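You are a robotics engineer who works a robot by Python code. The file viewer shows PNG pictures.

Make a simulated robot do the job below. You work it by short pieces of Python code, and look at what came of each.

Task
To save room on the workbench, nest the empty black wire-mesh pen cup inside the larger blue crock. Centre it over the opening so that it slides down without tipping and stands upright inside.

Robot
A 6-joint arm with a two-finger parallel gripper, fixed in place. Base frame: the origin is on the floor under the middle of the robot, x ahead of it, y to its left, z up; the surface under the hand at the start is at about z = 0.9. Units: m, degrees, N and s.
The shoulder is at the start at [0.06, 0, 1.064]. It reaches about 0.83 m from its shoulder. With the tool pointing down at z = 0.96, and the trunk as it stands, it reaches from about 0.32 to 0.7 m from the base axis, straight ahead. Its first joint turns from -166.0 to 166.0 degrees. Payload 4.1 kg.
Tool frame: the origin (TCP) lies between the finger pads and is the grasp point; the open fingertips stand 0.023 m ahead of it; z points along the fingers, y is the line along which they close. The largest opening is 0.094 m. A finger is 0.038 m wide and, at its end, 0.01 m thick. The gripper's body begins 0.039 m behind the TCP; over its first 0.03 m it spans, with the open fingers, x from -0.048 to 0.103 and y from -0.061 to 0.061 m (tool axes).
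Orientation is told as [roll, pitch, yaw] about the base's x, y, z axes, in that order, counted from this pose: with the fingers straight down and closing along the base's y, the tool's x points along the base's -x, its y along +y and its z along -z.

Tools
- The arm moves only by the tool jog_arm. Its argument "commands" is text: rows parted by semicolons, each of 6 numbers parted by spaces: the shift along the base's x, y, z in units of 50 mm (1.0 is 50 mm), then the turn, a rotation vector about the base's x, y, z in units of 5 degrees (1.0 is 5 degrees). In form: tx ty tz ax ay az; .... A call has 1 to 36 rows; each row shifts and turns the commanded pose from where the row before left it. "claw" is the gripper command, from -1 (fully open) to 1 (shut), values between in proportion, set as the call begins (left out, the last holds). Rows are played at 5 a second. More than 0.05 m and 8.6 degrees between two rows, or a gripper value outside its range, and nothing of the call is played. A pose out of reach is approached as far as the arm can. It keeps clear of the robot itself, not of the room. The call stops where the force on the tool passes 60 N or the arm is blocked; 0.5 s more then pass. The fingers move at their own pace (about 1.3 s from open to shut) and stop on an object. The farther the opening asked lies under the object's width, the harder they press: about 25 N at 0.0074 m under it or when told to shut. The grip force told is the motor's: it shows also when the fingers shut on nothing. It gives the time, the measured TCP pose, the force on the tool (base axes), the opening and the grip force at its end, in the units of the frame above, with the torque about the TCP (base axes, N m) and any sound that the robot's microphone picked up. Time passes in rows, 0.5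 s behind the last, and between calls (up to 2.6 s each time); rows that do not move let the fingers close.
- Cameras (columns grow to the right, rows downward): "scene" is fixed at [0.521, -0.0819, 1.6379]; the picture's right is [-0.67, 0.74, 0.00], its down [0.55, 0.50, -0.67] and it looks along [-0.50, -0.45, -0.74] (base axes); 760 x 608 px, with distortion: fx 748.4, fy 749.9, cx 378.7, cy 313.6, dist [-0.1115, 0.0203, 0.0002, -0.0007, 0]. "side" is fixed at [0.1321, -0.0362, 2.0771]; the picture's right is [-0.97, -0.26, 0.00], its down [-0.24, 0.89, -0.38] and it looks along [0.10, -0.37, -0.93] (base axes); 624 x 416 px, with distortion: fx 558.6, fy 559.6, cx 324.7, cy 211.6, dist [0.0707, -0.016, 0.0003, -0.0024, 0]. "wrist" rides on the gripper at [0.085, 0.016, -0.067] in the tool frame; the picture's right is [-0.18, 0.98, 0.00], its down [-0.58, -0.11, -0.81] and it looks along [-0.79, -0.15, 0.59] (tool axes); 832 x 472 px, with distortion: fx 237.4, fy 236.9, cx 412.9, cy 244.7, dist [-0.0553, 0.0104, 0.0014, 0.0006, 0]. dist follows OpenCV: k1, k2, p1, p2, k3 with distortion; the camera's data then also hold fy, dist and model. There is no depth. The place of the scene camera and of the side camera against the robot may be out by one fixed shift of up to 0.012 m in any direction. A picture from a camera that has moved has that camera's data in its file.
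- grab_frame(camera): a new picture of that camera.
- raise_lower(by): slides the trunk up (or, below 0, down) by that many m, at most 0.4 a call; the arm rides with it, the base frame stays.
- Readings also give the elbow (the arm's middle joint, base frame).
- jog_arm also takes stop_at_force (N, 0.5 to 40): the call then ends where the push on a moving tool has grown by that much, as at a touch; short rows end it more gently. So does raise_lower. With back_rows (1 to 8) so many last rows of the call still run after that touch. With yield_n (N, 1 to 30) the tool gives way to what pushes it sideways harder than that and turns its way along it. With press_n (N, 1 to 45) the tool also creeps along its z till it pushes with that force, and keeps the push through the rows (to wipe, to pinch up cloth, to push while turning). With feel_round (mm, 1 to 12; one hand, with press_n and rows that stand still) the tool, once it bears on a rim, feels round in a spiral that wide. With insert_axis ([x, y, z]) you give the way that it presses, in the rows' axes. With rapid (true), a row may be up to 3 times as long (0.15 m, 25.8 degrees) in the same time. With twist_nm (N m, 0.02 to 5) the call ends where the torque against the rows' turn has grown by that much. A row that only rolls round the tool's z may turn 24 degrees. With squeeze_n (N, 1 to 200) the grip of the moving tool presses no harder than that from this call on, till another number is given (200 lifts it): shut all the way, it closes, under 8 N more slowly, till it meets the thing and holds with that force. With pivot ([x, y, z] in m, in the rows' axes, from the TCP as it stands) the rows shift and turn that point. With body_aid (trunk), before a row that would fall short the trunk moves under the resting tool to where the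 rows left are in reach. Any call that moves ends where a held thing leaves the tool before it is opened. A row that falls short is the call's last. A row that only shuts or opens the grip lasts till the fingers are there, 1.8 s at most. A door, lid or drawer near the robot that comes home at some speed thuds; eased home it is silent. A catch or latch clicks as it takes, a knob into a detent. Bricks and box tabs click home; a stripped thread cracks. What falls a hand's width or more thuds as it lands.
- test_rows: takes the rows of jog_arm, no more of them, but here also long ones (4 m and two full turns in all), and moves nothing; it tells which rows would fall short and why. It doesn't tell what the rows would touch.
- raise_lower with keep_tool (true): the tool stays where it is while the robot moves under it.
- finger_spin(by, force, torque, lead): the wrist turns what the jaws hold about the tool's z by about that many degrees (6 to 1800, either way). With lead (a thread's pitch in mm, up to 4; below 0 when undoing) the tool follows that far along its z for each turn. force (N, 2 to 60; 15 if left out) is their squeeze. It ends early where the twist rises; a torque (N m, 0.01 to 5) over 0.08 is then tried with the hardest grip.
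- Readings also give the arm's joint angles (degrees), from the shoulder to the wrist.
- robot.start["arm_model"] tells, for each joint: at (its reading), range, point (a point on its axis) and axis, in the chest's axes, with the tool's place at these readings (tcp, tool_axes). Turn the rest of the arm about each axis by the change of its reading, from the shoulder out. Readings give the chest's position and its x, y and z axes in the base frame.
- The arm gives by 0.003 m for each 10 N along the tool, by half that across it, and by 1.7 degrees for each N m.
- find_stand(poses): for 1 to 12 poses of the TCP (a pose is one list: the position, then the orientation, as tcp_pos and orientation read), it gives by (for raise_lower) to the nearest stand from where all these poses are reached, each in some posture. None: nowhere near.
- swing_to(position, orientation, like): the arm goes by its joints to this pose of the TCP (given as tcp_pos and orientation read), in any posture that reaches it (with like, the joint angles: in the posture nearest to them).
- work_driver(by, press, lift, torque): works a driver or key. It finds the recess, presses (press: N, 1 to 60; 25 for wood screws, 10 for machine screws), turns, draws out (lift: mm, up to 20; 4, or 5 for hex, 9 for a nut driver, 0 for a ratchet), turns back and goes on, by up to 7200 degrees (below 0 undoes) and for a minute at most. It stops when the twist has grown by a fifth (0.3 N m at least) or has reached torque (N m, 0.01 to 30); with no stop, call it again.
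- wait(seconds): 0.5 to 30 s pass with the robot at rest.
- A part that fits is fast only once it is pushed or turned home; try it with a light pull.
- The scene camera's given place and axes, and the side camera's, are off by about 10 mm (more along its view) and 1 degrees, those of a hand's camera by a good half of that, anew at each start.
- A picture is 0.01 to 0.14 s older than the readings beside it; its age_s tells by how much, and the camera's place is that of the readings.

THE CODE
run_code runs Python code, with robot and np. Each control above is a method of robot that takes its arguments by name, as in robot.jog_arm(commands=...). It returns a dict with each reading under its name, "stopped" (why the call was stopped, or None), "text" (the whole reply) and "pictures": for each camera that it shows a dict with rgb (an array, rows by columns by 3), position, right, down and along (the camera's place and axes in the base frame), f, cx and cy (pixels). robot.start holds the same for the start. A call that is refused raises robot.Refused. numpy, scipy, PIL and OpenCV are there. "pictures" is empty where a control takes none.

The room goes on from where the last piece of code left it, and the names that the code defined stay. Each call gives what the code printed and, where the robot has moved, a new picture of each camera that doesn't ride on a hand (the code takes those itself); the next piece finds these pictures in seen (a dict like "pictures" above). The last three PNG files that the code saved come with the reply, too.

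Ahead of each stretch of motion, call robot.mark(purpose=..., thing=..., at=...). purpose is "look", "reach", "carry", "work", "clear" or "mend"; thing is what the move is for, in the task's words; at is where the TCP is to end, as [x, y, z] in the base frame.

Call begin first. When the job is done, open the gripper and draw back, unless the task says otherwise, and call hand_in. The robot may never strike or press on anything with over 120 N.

Request:
begin()

```text
The code runs in /workdir/runs/start0.
time_s: 0.0
tcp_pos: [0.1152, -0.3389, 1.1768]
orientation: [0.0, -0.1, 0.1]
contact_force: [-1.0, 0.5, 1.0]
wrist_torque: [-0.01, -0.06, 0.05]
finger_gap: 0.0938
grasp_force: 0.1
joint angles: [80.8, -5.6, 0.0, 106.0, 0.0, 79.6, -80.8]
elbow: [0.0635, -0.0053, 1.3787]
trunk travel left (down, up): [-0.494, 0.096]
chest position: [0.0006, 0.0007, 1.064]
chest axes: [[1.0, 0.0, 0.0], [0.0, 1.0, 0.0], [0.0, 0.0, 1.0]]
at 0 s; pictures: scene, side
```

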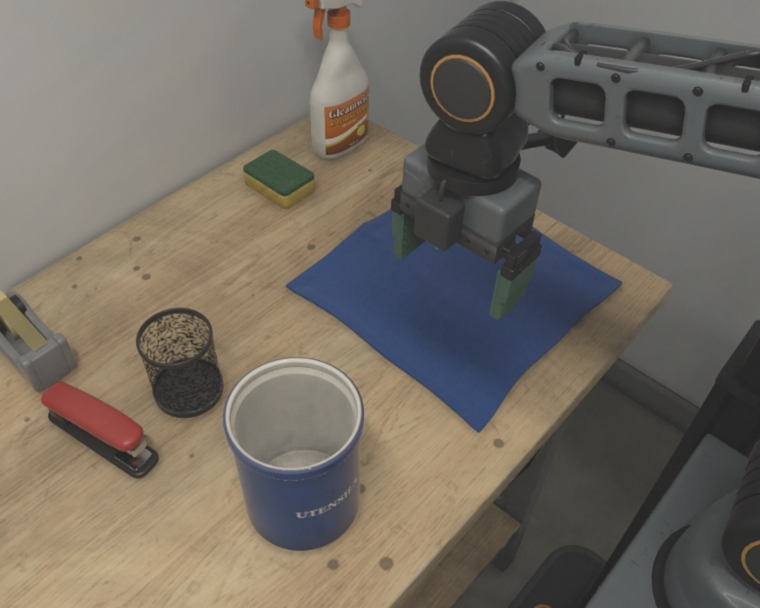

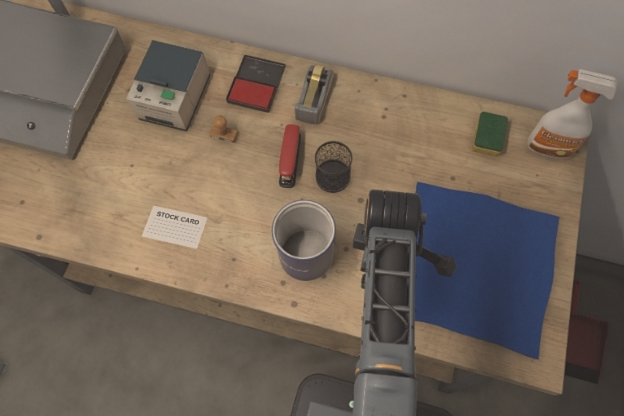

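```python
import cv2, numpy as np
from PIL import Image
st=robot.start
print({k:(v if k not in('pictures',) else list(v.keys())) for k,v in st.items()})
pics={}
for c in ['scene','side','wrist']:
    r=robot.grab_frame(camera=c)
    p=r['pictures'][c]; pics[c]=p
    print(c,{k:v for k,v in p.items() if k!='rgb'})
def crop(p,box,s,name):
    im=Image.fromarray(p['rgb']).crop(box); im=im.resize((im.width*s,im.height*s),Image.BICUBIC); im.save(name)
crop(pics['scene'],(120,290,400,570),4,'a.png')
crop(pics['side'],(255,125,385,295),7,'b.png')
Image.fromarray(pics['wrist']['rgb']).save('c.png')
```

```text
{'stopped': None, 'text': 'time_s: 0.0\ntcp_pos: [0.1152, -0.3389, 1.1768]\norientation: [0.0, -0.1, 0.1]\ncontact_force: [-1.0, 0.5, 1.0]\nwrist_torque: [-0.01, -0.06, 0.05]\nfinger_gap: 0.0938\ngrasp_force: 0.1\njoint angles: [80.8, -5.6, 0.0, 106.0, 0.0, 79.6, -80.8]\nelbow: [0.0635, -0.0053, 1.3787]\ntrunk travel left (down, up): [-0.494, 0.096]\nchest position: [0.0006, 0.0007, 1.064]\nchest axes: [[1.0, 0.0, 0.0], [0.0, 1.0, 0.0], [0.0, 0.0, 1.0]]', 'time_s': 0.0, 'tcp_pos': [0.1152, -0.3389, 1.1768], 'orientation': [0.0, -0.1, 0.1], 'contact_force': [-1.0, 0.5, 1.0], 'wrist_torque': [-0.01, -0.06, 0.05], 'finger_gap': 0.0938, 'grasp_force': 0.1, 'joint angles': [80.8, -5.6, 0.0, 106.0, 0.0, 79.6, -80.8], 'elbow': [0.0635, -0.0053, 1.3787], 'trunk travel left (down, up)': [-0.494, 0.096], 'chest position': [0.0006, 0.0007, 1.064], 'chest axes': [[1.0, 0.0, 0.0], [0.0, 1.0, 0.0], [0.0, 0.0, 1.0]], 'pictures': ['scene', 'wrist', 'side'], 'arm_model': {'at': [80.76, -5.57, 0.0, 105.97, 0.0, 79.61, -80.75], 'range': [[-164.0, 164.0], [-84.0, 118.0], [0.0, 0.0], [2.0, 147.0], [-164.0, 164.0], [-115.0, 115.0], [-172.0, 172.0]], 'point': [[0.06, 0.0, -0.1608], [0.06, 0.0,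 0.0001], [0.0586, 0.009, 0.0933], [0.061, -0.0057, 0.3143], [0.0791, -0.1168, 0.3305], [0.1152, -0.3391, 0.2891], [0.1152, -0.3391, 0.2191]], 'axis': [[0.0, 0.0, -1.0], [0.987, 0.1606, 0.0], [0.0, 0.0, 0.0], [0.987, 0.1606, 0.0], [0.158, -0.9708, -0.1805], [0.987, 0.1606, -0.0001], [-0.0001, 0.0001, -1.0]], 'slides': [False, False, False, False, False, False, False], 'tcp': [0.1152, -0.3391, 0.1121], 'tool_axes': [[-1.0, 0.0001, 0.0001], [0.0001, 1.0, 0.0001], [-0.0001, 0.0001, -1.0]]}}
scene {'position': array([ 0.521 , -0.0819,  1.6379]), 'right': array([-0.6722,  0.7403,  0.    ]), 'down': array([ 0.5479,  0.4975, -0.6726]), 'along': array([-0.4979, -0.4521, -0.74  ]), 'f': 748.4, 'cx': 378.7, 'cy': 313.6, 'fy': 749.9, 'dist': array([-0.1115,  0.0203,  0.0002, -0.0007,  0.    ]), 'model': 'radial', 'age_s': 0.078}
side {'position': array([ 0.1321, -0.0362,  2.0771]), 'right': array([-0.9653, -0.261 ,  0.    ]), 'down': array([-0.2414,  0.8929, -0.3799]), 'along': array([ 0.0992, -0.3668, -0.925 ]), 'f': 558.6, 'cx': 324.7, 'cy': 211.6, 'fy': 559.6, 'dist': array([ 0.0707, -0.016 ,  0.0003, -0.0024,  0.    ]), 'model': 'radial', 'age_s': 0.081}
wrist {'position': array([ 0.0302, -0.3256,  1.2427]), 'right': array([ 1.829e-01,  9.831e-01, -6.000e-04]), 'down': array([ 0.582 , -0.1077,  0.8061]), 'along': array([ 0.7924, -0.1479, -0.5918]), 'f': 237.4, 'cx': 412.9, 'cy': 244.7, 'fy': 236.9, 'dist': array([-0.0553,  0.0104,  0.0014,  0.0006,  0.    ]), 'model': 'radial', 'age_s': 0.085}
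at 0 s; pictures: a.png, b.png, c.png
```

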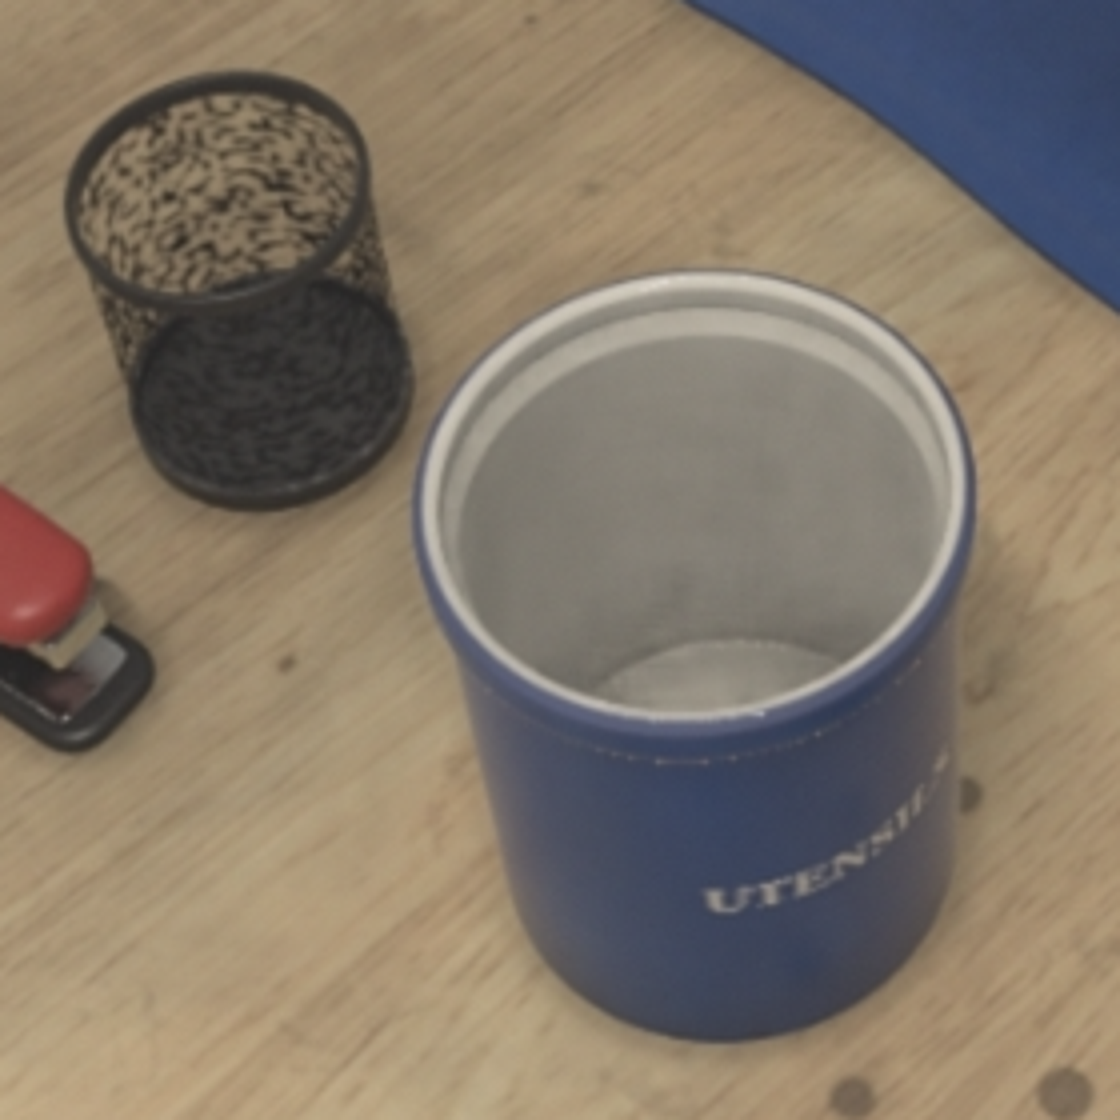

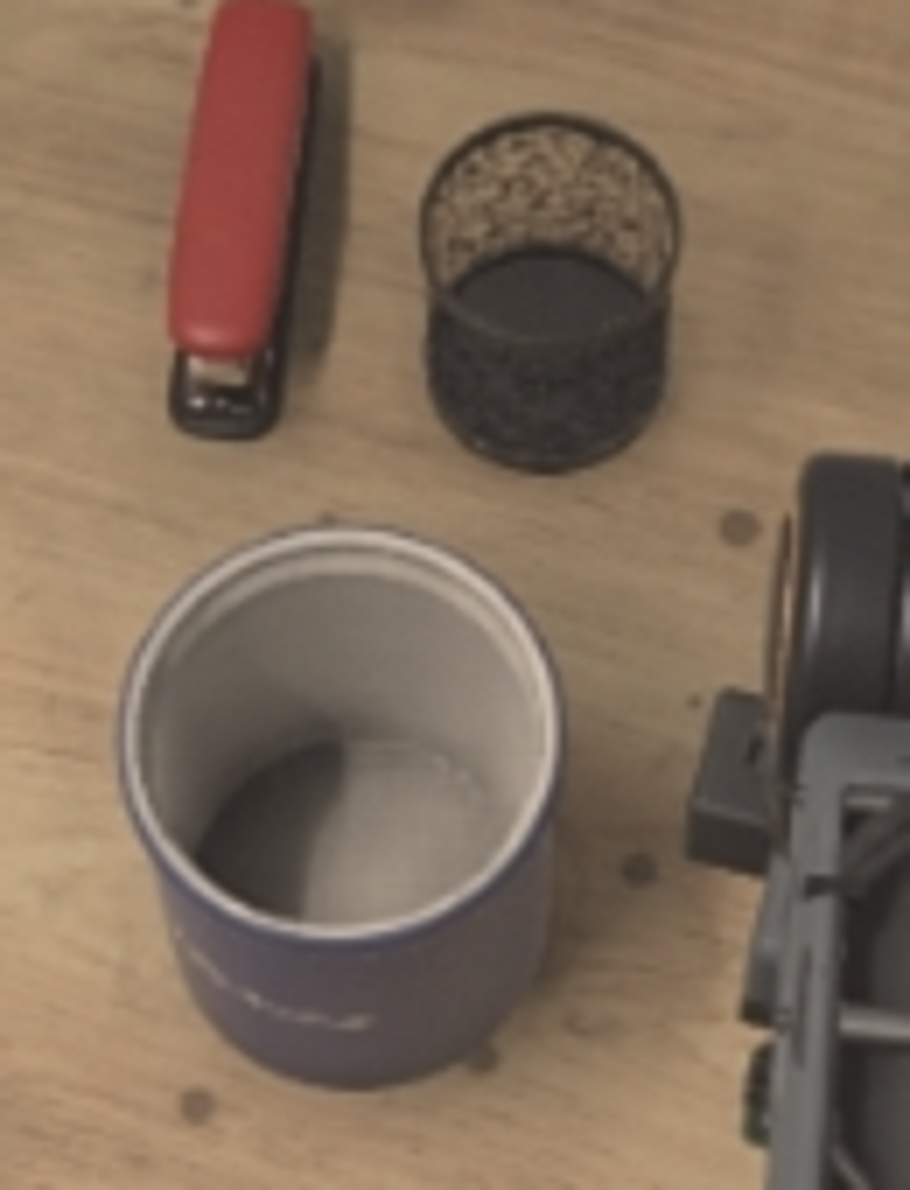

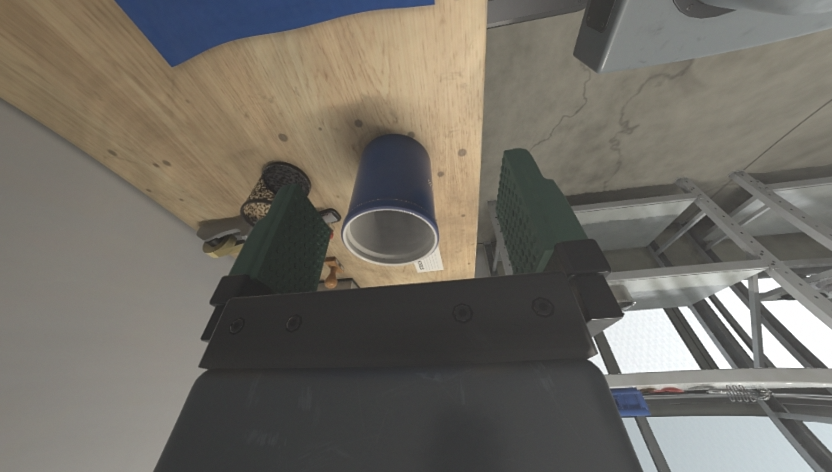

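```python
from scipy.optimize import least_squares
from scipy.spatial.transform import Rotation as Rot
def camRt(p):
    R=np.array([p['right'],p['down'],p['along']],float)
    u,s,vt=np.linalg.svd(R); R=u@vt
    return R,np.array(p['position'],float)
def K(p): return np.array([[p['f'],0,p['cx']],[0,p['fy'],p['cy']],[0,0,1.]])
def proj(p,X):
    R,t=camRt(p); X=np.atleast_2d(X); Xc=(X-t)@R.T
    uv,_=cv2.projectPoints(Xc.reshape(-1,1,3),np.zeros(3),np.zeros(3),K(p),np.array(p['dist'],float))
    return uv.reshape(-1,2)
def ray(p,uv):
    R,t=camRt(p); uv=np.array(uv,float).reshape(-1,1,2)
    n=cv2.undistortPointsIter(uv,K(p),np.array(p['dist'],float),None,None,(3,100,1e-9)).reshape(-1,2)
    d=np.c_[n,np.ones(len(n))]@R
    return t,d/np.linalg.norm(d,axis=1,keepdims=True)
def onz(p,uv,z):
    t,d=ray(p,uv); return t+d*((z-t[2])/d[:,2])[:,None]
def tri(obs):
    A=np.zeros((3,3));b=np.zeros(3)
    for p,uv in obs:
        t,d=ray(p,uv);d=d[0];M=np.eye(3)-np.outer(d,d);A+=M;b+=M@t
    X=np.linalg.solve(A,b)
    return X,[np.round(proj(p,X)[0]-uv,1) for p,uv in obs]
def cfit(P):
    A=np.c_[2*P[:,0],2*P[:,1],np.ones(len(P))];b=(P[:,:2]**2).sum(1)
    s=np.linalg.lstsq(A,b,rcond=None)[0];r=np.sqrt(s[2]+s[0]**2+s[1]**2)
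    return np.round([s[0],s[1],r,np.std(np.hypot(P[:,0]-s[0],P[:,1]-s[1]))],4)
A=lambda pts:(np.array(pts)+.5)/4-.5+[120,290]
B=lambda pts:(np.array(pts)+.5)/7-.5+[255,125]
crockA=A([(700,270),(422,495),(690,722),(967,490),(500,345),(890,335),(490,650),(900,640)])
crockB=B([(340,527),(126,735),(340,940),(560,735),(190,590),(495,590),(190,880),(495,875)])
cupA=A([(230,70),(65,205),(200,313),(371,175),(110,118),(330,100),(110,288),(325,265)])
cupB=B([(550,112),(419,230),(550,347),(683,230),(458,147),(645,147)])
for z in [.96,.98,1.0,1.02,1.04,1.06,1.08,1.1]:
    print(z,'crock',cfit(onz(pics['scene'],crockA,z)),cfit(onz(pics['side'],crockB,z)),'cup',cfit(onz(pics['scene'],cupA,z)),cfit(onz(pics['side'],cupB,z)))
crop(pics['wrist'],(220,100,500,300),5,'a.png')
crop(pics['scene'],(0,0,760,608),2,'b.png')
crop(pics['side'],(0,0,624,416),3,'c.png')
```

```text
0.96 crock [ 0.2342 -0.469   0.0749  0.0011] [ 0.2853 -0.4292  0.0662  0.0006] cup [ 0.2574 -0.6531  0.0469  0.0011] [ 2.676e-01 -6.118e-01  4.240e-02  1.000e-04]
0.98 crock [ 0.2426 -0.4576  0.0727  0.001 ] [ 0.2826 -0.4222  0.065   0.0006] cup [ 0.2652 -0.6362  0.0455  0.001 ] [ 2.652e-01 -6.015e-01  4.160e-02  1.000e-04]
1.0 crock [ 0.2511 -0.4462  0.0705  0.001 ] [ 0.2798 -0.4151  0.0638  0.0005] cup [ 0.273  -0.6194  0.0441  0.001 ] [ 2.627e-01 -5.912e-01  4.090e-02  1.000e-04]
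1.02 crock [ 0.2596 -0.4348  0.0682  0.001 ] [ 0.2771 -0.4081  0.0627  0.0005] cup [ 0.2808 -0.6025  0.0427  0.001 ] [ 2.603e-01 -5.809e-01  4.010e-02  1.000e-04]
1.04 crock [ 0.268  -0.4234  0.066   0.0009] [ 0.2743 -0.4011  0.0615  0.0005] cup [ 0.2885 -0.5857  0.0413  0.0009] [ 2.579e-01 -5.706e-01  3.940e-02  1.000e-04]
1.06 crock [ 0.2765 -0.4119  0.0638  0.0009] [ 0.2716 -0.394   0.0603  0.0005] cup [ 0.2963 -0.5688  0.0399  0.0009] [ 2.555e-01 -5.603e-01  3.860e-02  1.000e-04]
1.08 crock [ 0.285  -0.4005  0.0616  0.0009] [ 0.2688 -0.387   0.0591  0.0005] cup [ 0.3041 -0.552   0.0386  0.0009] [ 2.53e-01 -5.50e-01  3.78e-02  1.00e-04]
1.1 crock [ 0.2934 -0.3891  0.0594  0.0009] [ 0.2661 -0.38    0.0579  0.0005] cup [ 0.3119 -0.5351  0.0372  0.0008] [ 2.506e-01 -5.397e-01  3.710e-02  1.000e-04]
at 0 s; pictures: a.png, b.png, c.png
```

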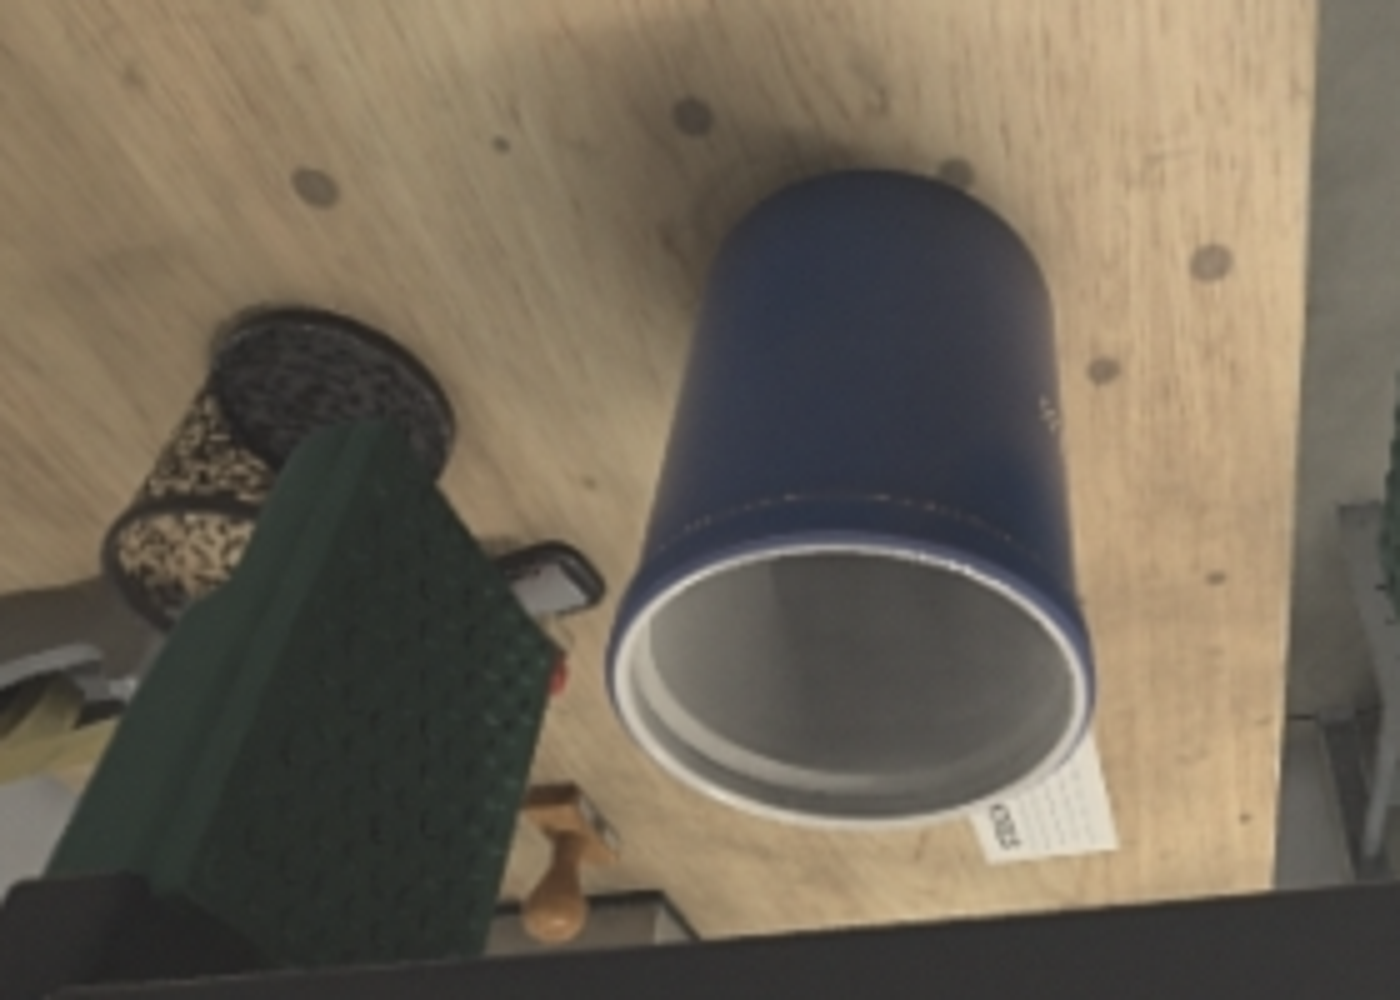

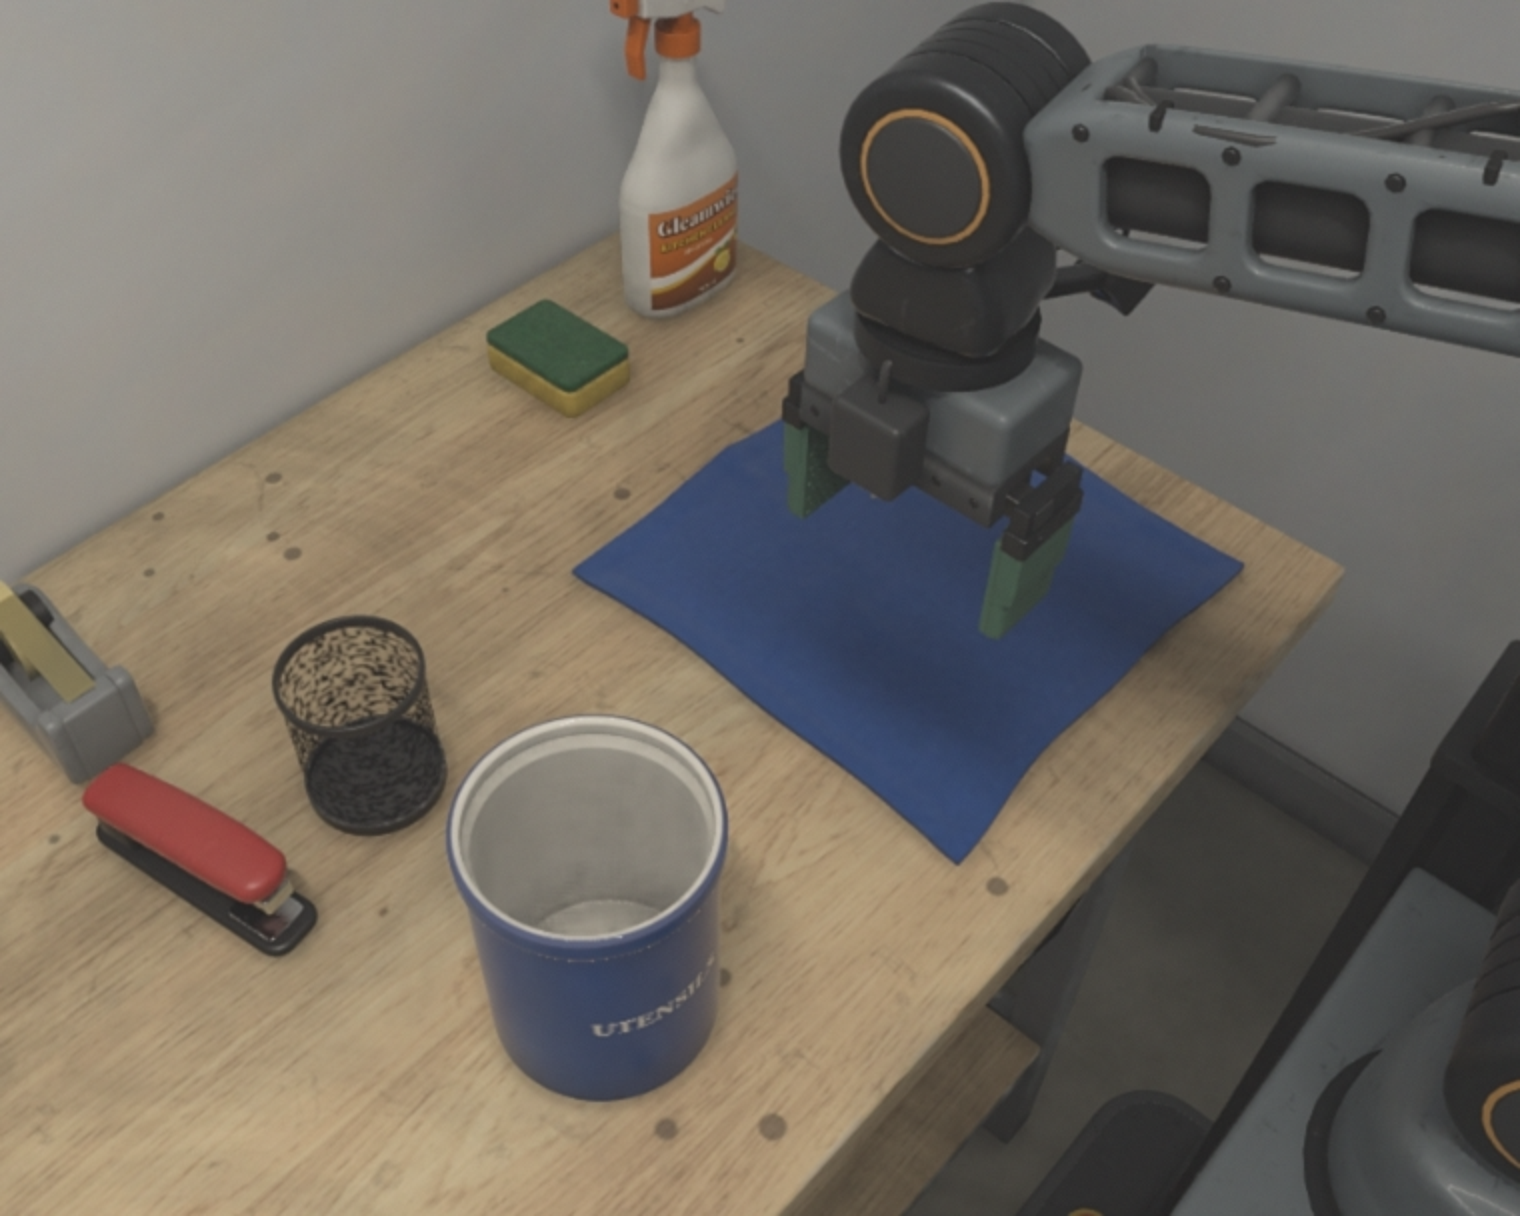

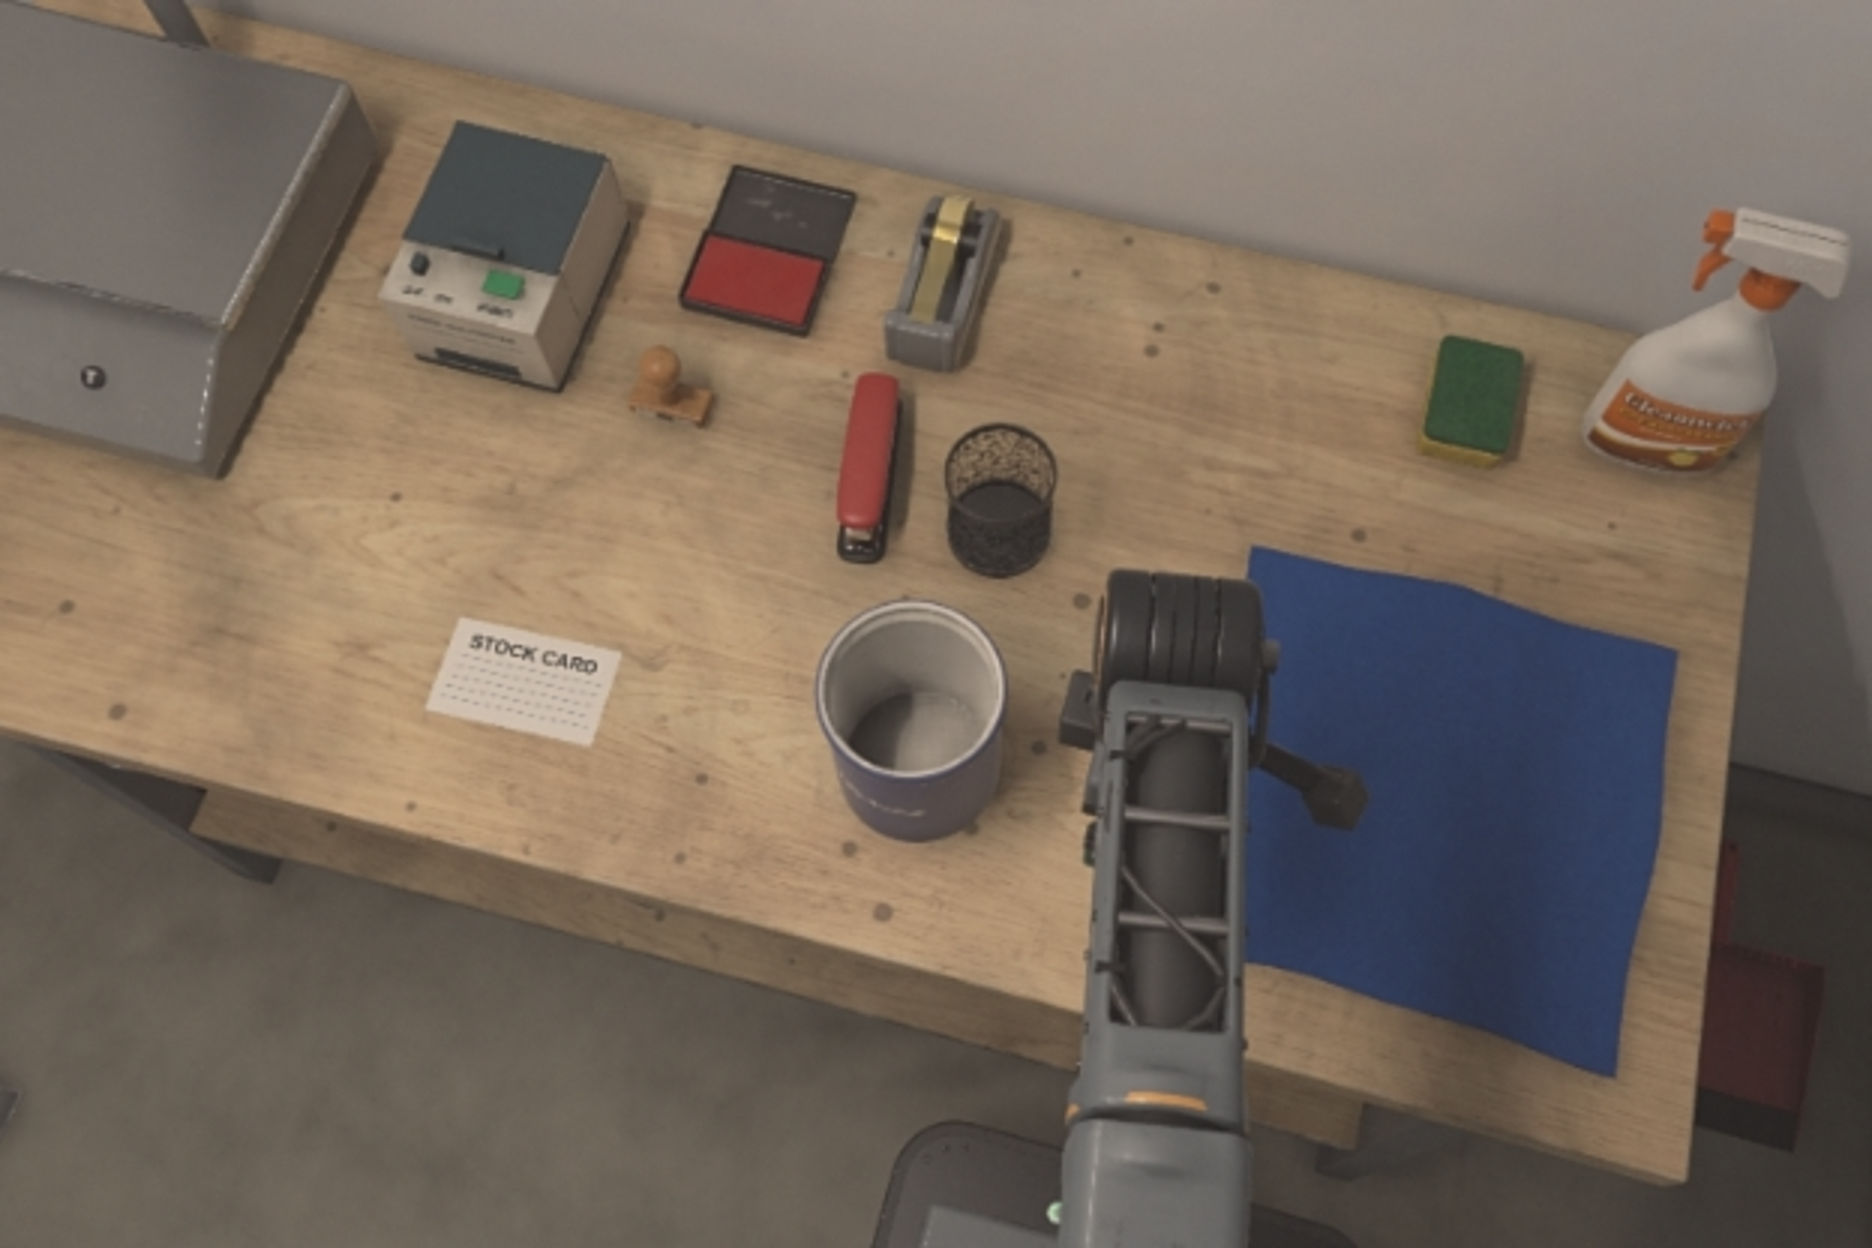

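```python
S=lambda p:(np.array(p,float)+.5)/2-.5
D=lambda p:(np.array(p,float)+.5)/3-.5
W=lambda p:(np.array(p,float)+.5)/5-.5+[220,100]
def refine(p,uv,r=4):
    g=cv2.GaussianBlur(p['rgb'].astype(np.float32).mean(2),(0,0),0.6)
    uv=np.array(uv,float)
    for _ in range(3):
        x,y=np.round(uv).astype(int); w=g[y-r:y+r+1,x-r:x+r+1]
        bg=np.median(np.r_[w[0],w[-1],w[:,0],w[:,-1]]); m=np.clip(bg-w-0.3*(bg-w.min()),0,None)
        yy,xx=np.mgrid[y-r:y+r+1,x-r:x+r+1]; uv=np.array([(m*xx).sum(),(m*yy).sum()])/m.sum()
    return uv
knots=[
 dict(scene=S((773,1127)),side=D((883,912)),wrist=W((1210,262))),
 dict(scene=S((667,1129)),side=D((849,849)),wrist=W((1103,370))),
 dict(side=D((1038,747)),wrist=W((692,116))),
 dict(side=D((1081,600)),wrist=W((315,188))),
 dict(scene=S((292,553)),side=D((1152,351)),wrist=refine(pics['wrist'],(166,163),5)),
 dict(scene=S((273,537)),side=D((1158,327)),wrist=refine(pics['wrist'],(155,165))),
 dict(scene=S((273,478)),side=D((1213,288)),wrist=refine(pics['wrist'],(111,152),5)),
 dict(scene=S((158,516)),side=D((1128,241))),
 dict(scene=S((149,572)),side=D((1076,273)),wrist=refine(pics['wrist'],(149,190),3)),
 dict(scene=S((622,493)),side=D((1358,535))),
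 dict(scene=S((740,340)),side=D((1612,525))),
 dict(scene=S((573,572)),side=D((1252,546)),wrist=np.array((172,67.))),
 dict(scene=S((1243,566)),side=D((1616,1076))),
 dict(scene=S((958,863)),wrist=np.array((434,5.))),
 dict(scene=S((383,912)),wrist=W((590,484))),
 dict(side=D((427,709)),wrist=W((1117,849))),
 dict(side=D((461,618)),wrist=W((987,864))),
 dict(side=D((680,858)),wrist=W((1215,578))),
 dict(side=D((411,806)),wrist=W((1245,819))),
]
for k in knots:
    X,e=tri([(pics[c],uv) for c,uv in k.items()]); print(np.round(X,4),list(k),e)
crop(pics['scene'],(370,140,570,330),6,'a.png')
crop(pics['wrist'],(180,130,640,380),3,'b.png')
```

```text
[ 0.2691 -0.29    0.8824] ['scene', 'side', 'wrist'] [array([6.9, 3.9]), array([ 0.2, -2.1]), array([-2. ,  1.2])]
[ 0.3072 -0.3296  0.8817] ['scene', 'side', 'wrist'] [array([7.8, 4.5]), array([-0. , -2.7]), array([-1.7,  0.9])]
[ 0.1918 -0.4412  0.8723] ['side', 'wrist'] [array([ 0.2, -1. ]), array([ 1.4, -0.5])]
[ 0.1866 -0.5643  0.8826] ['side', 'wrist'] [array([ 1.2, -1.3]), array([2.8, 0.3])]
[ 0.1866 -0.8098  0.8868] ['scene', 'side', 'wrist'] [array([11.5,  9. ]), array([ 1.1, -6.6]), array([0.7, 3.5])]
[ 0.1863 -0.8337  0.8867] ['scene', 'side', 'wrist'] [array([11.3,  8.9]), array([ 1.4, -6.5]), array([1.2, 3.7])]
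[ 0.1499 -0.8827  0.8885] ['scene', 'side', 'wrist'] [array([11.7,  9.1]), array([ 1.6, -6.8]), array([2. , 4.5])]
[ 0.2376 -0.8844  0.9204] ['scene', 'side'] [array([12.9,  4.6]), array([-2.9, -7. ])]
[ 0.2528 -0.8919  0.8766] ['scene', 'side', 'wrist'] [array([14. ,  1.6]), array([  8. , -10.9]), array([21.8,  5.9])]
[-6.000e-04 -6.699e-01  9.113e-01] ['scene', 'side'] [array([8.4, 4.3]), array([-1. , -5.7])]
[-0.1864 -0.7275  0.913 ] ['scene', 'side'] [array([7.4, 3.9]), array([-0.9, -5.7])]
[ 0.0691 -0.6483  0.8936] ['scene', 'side', 'wrist'] [array([8.8, 7. ]), array([ 1.6, -4.9]), array([1. , 5.1])]
[-0.2444 -0.3122  0.9024] ['scene', 'side'] [array([4.3, 2.6]), array([ 0.2, -3.5])]
[ 0.0777 -0.3171  0.8951] ['scene', 'wrist'] [array([5.2, 1.2]), array([-4.8,  4.7])]
[ 0.3276 -0.546   0.8806] ['scene', 'wrist'] [array([4.9, 5.6]), array([-3.7,  2.1])]
[ 0.6398 -0.3468  0.8884] ['side', 'wrist'] [array([ 0.2, -1.3]), array([ 0.9, -0.4])]
[ 0.6431 -0.4236  0.8883] ['side', 'wrist'] [array([ 0.4, -1.7]), array([ 1.3, -0.5])]
[ 0.4223 -0.2868  0.8834] ['side', 'wrist'] [array([-0. , -0.8]), array([ 0.7, -0.4])]
[ 0.6228 -0.2733  0.8867] ['side', 'wrist'] [array([ 0. , -0.9]), array([ 0.6, -0.3])]
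at 0 s; pictures: a.png, b.png
```

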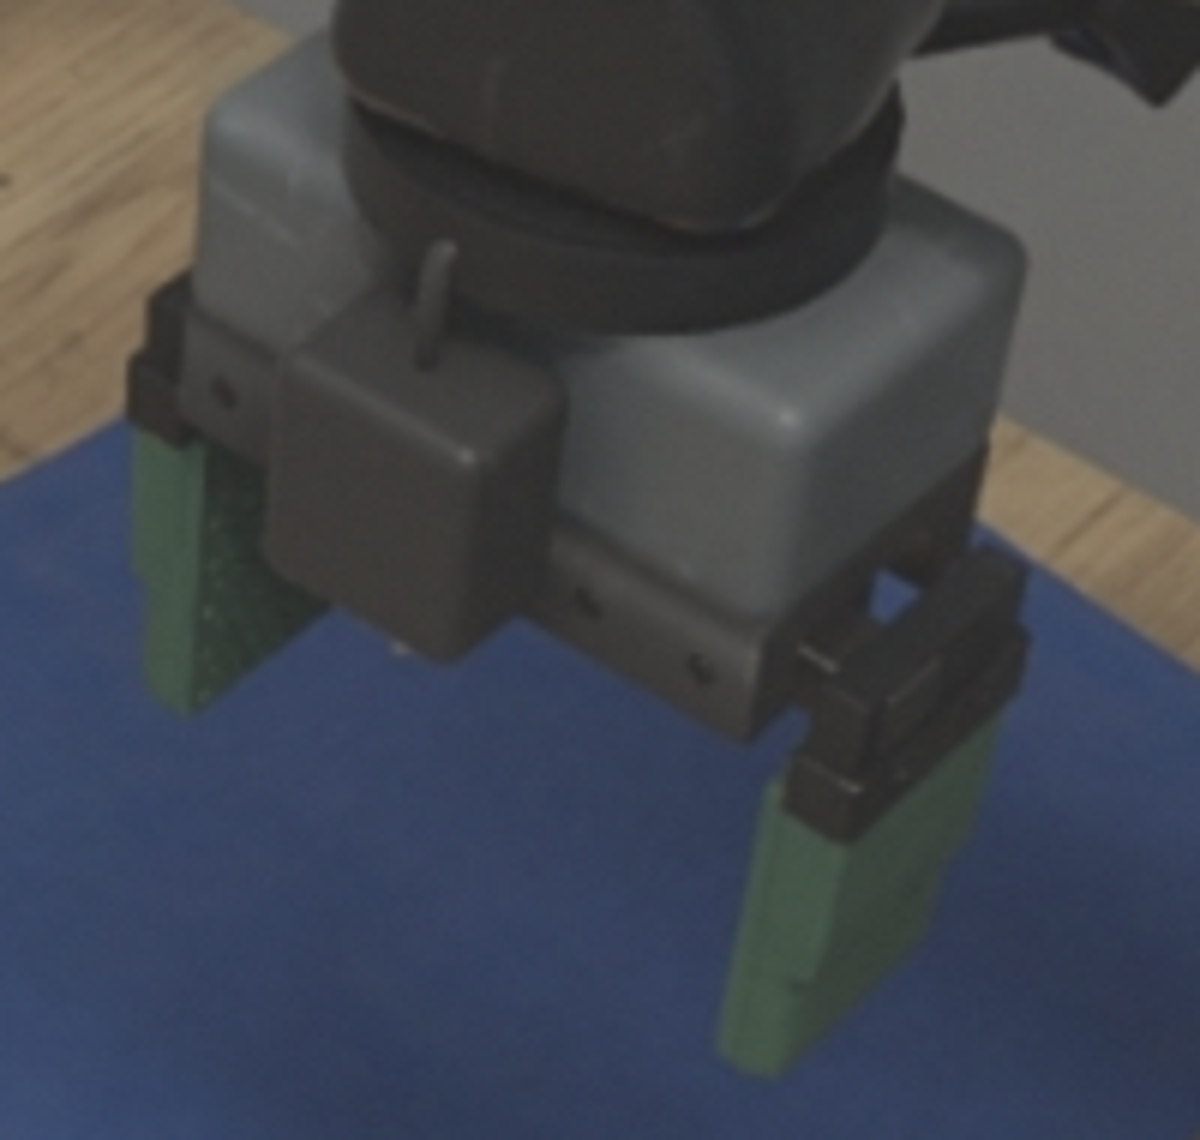

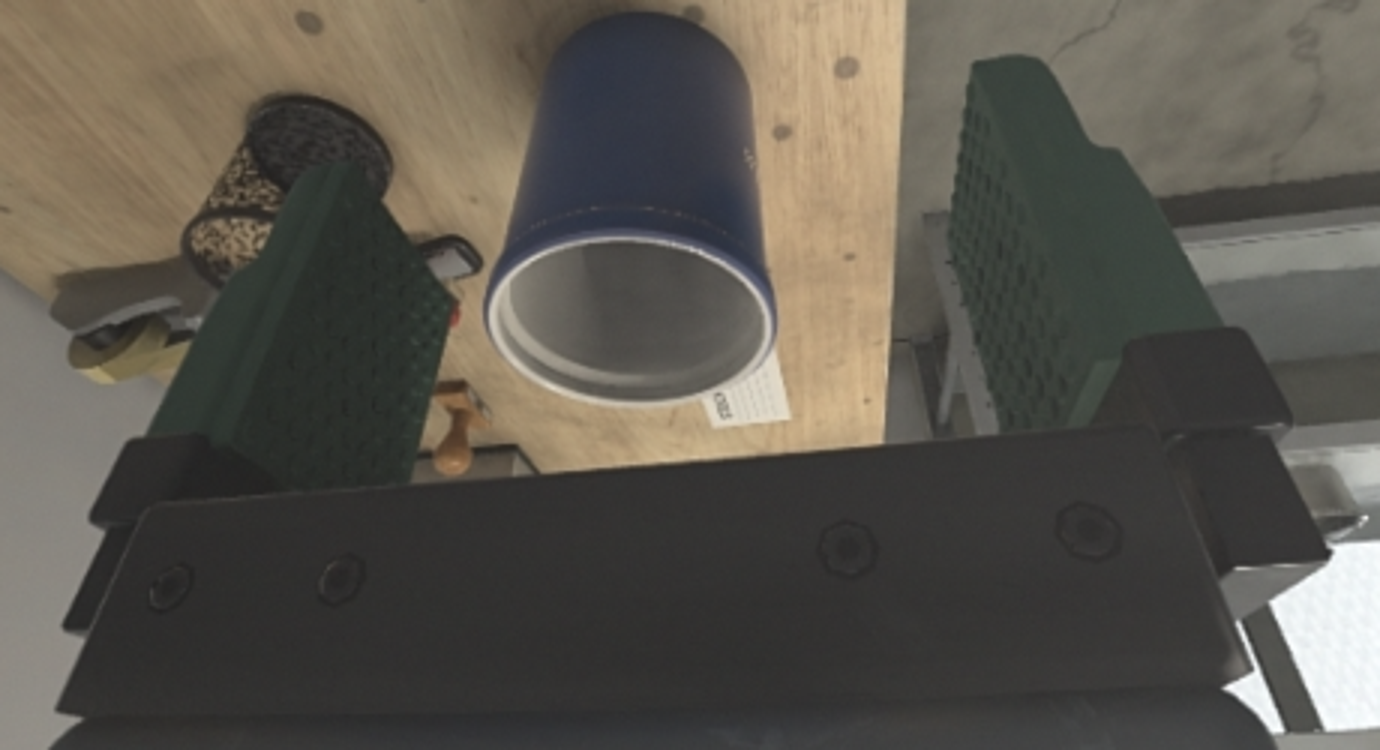

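```python
del knots[8]['wrist']
R0=np.diag([-1.,1,-1])
def toolR(o): return Rot.from_euler('xyz',o,degrees=True).as_matrix()@R0
T0=(np.array(st['tcp_pos']),toolR(st['orientation']))
def corr(p,x):
    R,t=camRt(p); q=dict(p)
    R2=Rot.from_rotvec(x[3:]).as_matrix()@R
    q['position']=t+x[:3]@R; q['right'],q['down'],q['along']=R2
    return q
W3=lambda p:(np.array(p,float)+.5)/3-.5+[180,130]
S6=lambda p:(np.array(p,float)+.5)/6-.5+[370,140]
g=.0469
fing=[('wrist',(.019,g,.023),W3((972,60))),('wrist',(-.019,g,.023),W3((948,255))),('wrist',(.019,-g,.023),W3((359,161))),('wrist',(-.019,-g,.023),W3((456,300))),
('scene',(-.019,-g,.023),S6((192,719))),('scene',(-.019,-g-.01,.023),S6((143,688))),('scene',(-.019,g,.023),S6((715,1056))),('scene',(-.019,g+.01,.023),S6((773,1086)))]
for c,X,uv in fing: print(c,np.round(proj(pics[c],T0[0]+T0[1]@np.array(X))[0]-uv,1))
names=['scene','side','wrist']
def unpack(x): return {c:corr(pics[c],x[6*i:6*i+6]) for i,c in enumerate(names)}
def res(x):
    P=unpack(x); zt=x[18]; r=[]
    for i,c in enumerate(names):
        s=0.55 if c=='wrist' else 1
        r+=list(x[6*i:6*i+3]/(np.array([.008,.008,.012])*s)); r+=list(x[6*i+3:6*i+6]/(np.radians(.8)*s))
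    r.append((zt-.9)/.02)
    for j,k in enumerate(knots):
        X=np.r_[x[19+2*j:21+2*j],zt+(0.002 if j in(11,12,13) else 0)]
        for c,uv in k.items(): r+=list((proj(P[c],X)[0]-uv)/(0.4 if j not in (11,12,13,15,16) else 1))
    for c,X,uv in fing: r+=list((proj(P[c],T0[0]+T0[1]@np.array(X))[0]-uv)/1.2)
    return np.array(r)
x0=np.r_[np.zeros(18),.89,np.concatenate([tri([(pics[c],uv) for c,uv in k.items()])[0][:2] for k in knots])]
sol=least_squares(res,x0,loss='soft_l1',x_scale=.01); xs=sol.x
print(np.round(xs[:18].reshape(3,6),4),xs[18],np.round(sol.fun,1))
print('sd',np.sqrt(np.diag(np.linalg.inv(sol.jac.T@sol.jac)))[:23].round(4))
P=unpack(xs)
for z in [.97,.98,.99,1.0,1.05,1.06,1.07]:
    print(z,'crock',cfit(onz(P['scene'],crockA,z)),cfit(onz(P['side'],crockB,z)),'cup',cfit(onz(P['scene'],cupA,z)),cfit(onz(P['side'],cupB,z)))
```

```text
wrist [14.5  9.2]
wrist [11.6  3.4]
wrist [16.8  6.6]
wrist [15.5  7.6]
scene [15.1 13.4]
scene [15.  13.5]
scene [10.7  8.6]
scene [10.4  9.4]
[[ 0.0005  0.0084  0.0352  0.002  -0.0225  0.0115]
 [ 0.0046  0.005   0.0063 -0.0015  0.0012  0.0013]
 [ 0.0066  0.0028  0.0023  0.0008 -0.0059  0.001 ]] 0.8996487482341514 [ 0.1  1.1  2.9  0.1 -1.6  0.8  0.6  0.6  0.5 -0.1  0.1  0.1  1.5  0.6
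  0.4  0.1 -0.8  0.1 -0.  -0.  -0.3 -0.2  0.3  0.1  0.3  0.   0.   0.2
 -0.1  0.1  0.1  0.4  0.2  0.   0.3 -0.1  0.3 -0.2  0.1  0.3  0.3 -0.8
 -0.4 -0.4  0.  -0.  -0.6 -0.   0.4  0.2  0.2  0.2 -0.4 -0.1 -0.2  0.2
  0.   0.   0.2  0.2 -0.2 -0.1  0.2  0.3  0.  -0.   0.4  0.4 -0.2 -0.
 -0.4 -0.3  0.2 -1.   0.4 -0.3 -0.2  0.2 -1.7  0.1 -0.3 -0.3  0.1 -0.5
  1.5 -0.3 -0.6 -0.   0.2 -0.3 -0.2 -0.1 -0.  -0.  -0.3 -0.  -0.3  0.3
 -0.4  0.2 -0.3  0.4  0.2 -0.   0.1 -0.2  0.  -0.1  0.4 -0.2 -1.9 -0.2
 -0.5  1.7  2.2  0.3  0.4 -0.1  0.2 -0.1 -1.1  0.1 -0. ]
sd [0.0031 0.0025 0.005  0.0037 0.0046 0.0045 0.0068 0.0071 0.0066 0.0061
 0.0059 0.0054 0.0007 0.0006 0.0008 0.0034 0.0048 0.0034 0.0027 0.0017
 0.0012 0.0019 0.0013]
0.97 crock [ 0.2279 -0.4407  0.0698  0.0006] [ 0.2797 -0.4235  0.0652  0.0006] cup [ 0.25   -0.6099  0.0433  0.0008] [ 2.625e-01 -6.035e-01  4.180e-02  1.000e-04]
0.98 crock [ 0.2323 -0.4353  0.0687  0.0006] [ 0.2783 -0.4199  0.0646  0.0006] cup [ 0.254  -0.6018  0.0426  0.0008] [ 2.613e-01 -5.983e-01  4.140e-02  1.000e-04]
0.99 crock [ 0.2367 -0.4298  0.0676  0.0006] [ 0.2769 -0.4164  0.064   0.0006] cup [ 0.2581 -0.5936  0.042   0.0008] [ 2.601e-01 -5.931e-01  4.100e-02  1.000e-04]
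1.0 crock [ 0.2411 -0.4243  0.0665  0.0006] [ 0.2755 -0.4129  0.0634  0.0005] cup [ 0.2621 -0.5855  0.0413  0.0008] [ 2.589e-01 -5.880e-01  4.060e-02  1.000e-04]
1.05 crock [ 0.2631 -0.397   0.061   0.0005] [ 0.2686 -0.3952  0.0605  0.0005] cup [ 0.2824 -0.5449  0.0379  0.0007] [ 2.527e-01 -5.621e-01  3.870e-02  1.000e-04]
1.06 crock [ 0.2675 -0.3916  0.0599  0.0005] [ 0.2672 -0.3917  0.0599  0.0005] cup [ 0.2865 -0.5368  0.0372  0.0007] [ 2.515e-01 -5.569e-01  3.840e-02  1.000e-04]
1.07 crock [ 0.2719 -0.3861  0.0588  0.0005] [ 0.2658 -0.3882  0.0593  0.0005] cup [ 0.2905 -0.5287  0.0365  0.0007] [ 2.502e-01 -5.518e-01  3.800e-02  1.000e-04]
at 0 s; pictures: none, as the robot has not moved
```

```python
def circ(c,r,z,n=180):
    a=np.linspace(0,2*np.pi,n); return np.c_[c[0]+r*np.cos(a),c[1]+r*np.sin(a),np.full(n,z)]
def overlay(p,box,s,name,curves,gam=1.0):
    im=Image.fromarray(p['rgb']).crop(box); im=np.array(im.resize((im.width*s,im.height*s),Image.BICUBIC))
    im=(255*(im/255.)**gam).astype(np.uint8)
    cols=[(255,0,0),(0,255,0),(0,255,255),(255,255,0),(255,0,255),(255,128,0),(255,255,255),(100,100,255)]
    for i,C in enumerate(curves):
        uv=(proj(p,C)-box[:2]+.5)*s-.5
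        for u in uv[::2]:
            if np.all(np.abs(u)<1e4): cv2.circle(im,tuple(int(v) for v in np.round(u)),1,cols[i%8],-1)
    Image.fromarray(im).save(name)
def cres(p,uv,c,r,z):
    Q=proj(p,circ(c,r,z,720)); out=[]
    for u in uv:
        i=np.argmin(((Q[:-1]-u)**2).sum(1)); t=Q[i+1]-Q[i]; t/=np.linalg.norm(t); d=u-Q[i]; out.append(t[0]*d[1]-t[1]*d[0])
    return np.array(out)
def fitc(obs,x0,fix=None):
    if fix is None:
        s=least_squares(lambda x:np.concatenate([cres(p,uv,x[:2],x[2],x[3]) for p,uv in obs]),x0,x_scale=.01,diff_step=1e-5)
    else:
        s=least_squares(lambda x:np.concatenate([cres(p,uv,fix,x[0],x[1]) for p,uv in obs]),x0,x_scale=.01,diff_step=1e-5)
    return s.x.round(4),s.fun.round(1)
cc=(.2673,-.3917)
print('bore',fitc([(P['scene'],A([(700,335),(459,530),(936,500),(560,378),(850,378),(490,442)])),(P['side'],B([(340,574),(157,735),(527,720),(450,612),(230,612)])),(P['wrist'],W([(650,635),(700,718),(800,765),(880,775)]))],[.052,1.045],cc))
print('floor',fitc([(P['scene'],A([(720,640),(600,685),(835,660),(650,655)])),(P['side'],B([(350,738),(197,850),(470,780),(250,773)]))],[.052,.91],cc))
print('cupbase',fitc([(P['scene'],A([(260,510),(130,410),(413,375),(360,470),(170,480)])),(P['side'],B([(548,471),(427,360),(668,360),(460,440),(635,438)])),(P['wrist'],W([(300,308),(211,370),(456,425),(400,350)]))],[.26,-.59,.04,.9]))
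cu=(.2597,-.592)
cur=[circ(cc,.061,1.057),circ(cc,.056,1.059),circ(cc,.052,1.046),circ(cc,.052,.908),circ(cc,.057,.902),circ(cu,.0405,.993),circ(cu,.0405,.902)]
overlay(P['scene'],(120,290,400,570),4,'a.png',cur)
overlay(P['side'],(255,125,385,295),7,'b.png',cur)
overlay(P['wrist'],(220,100,500,300),5,'c.png',cur)
```

```text
bore (array([0.053 , 1.0446]), array([-0.1,  0.9,  0.3,  0. , -1. ,  0.8, -0.1, -0.3, -0.6, -1.1, -0.2,
       -0.3, -0.4,  0.2,  0.8]))
floor (array([0.0533, 0.9101]), array([-0.3,  0.1, -0.2,  0.3,  0.1,  0. , -0.5,  0.5]))
cupbase (array([ 0.2598, -0.591 ,  0.0409,  0.9025]), array([ 0.6,  0.3, -0.1, -0.5, -0.7, -0. , -0.5, -0.3,  0.1, -0. ,  0.3,
        0.2,  0.9, -0.1]))
at 0 s; pictures: a.png, b.png, c.png
```

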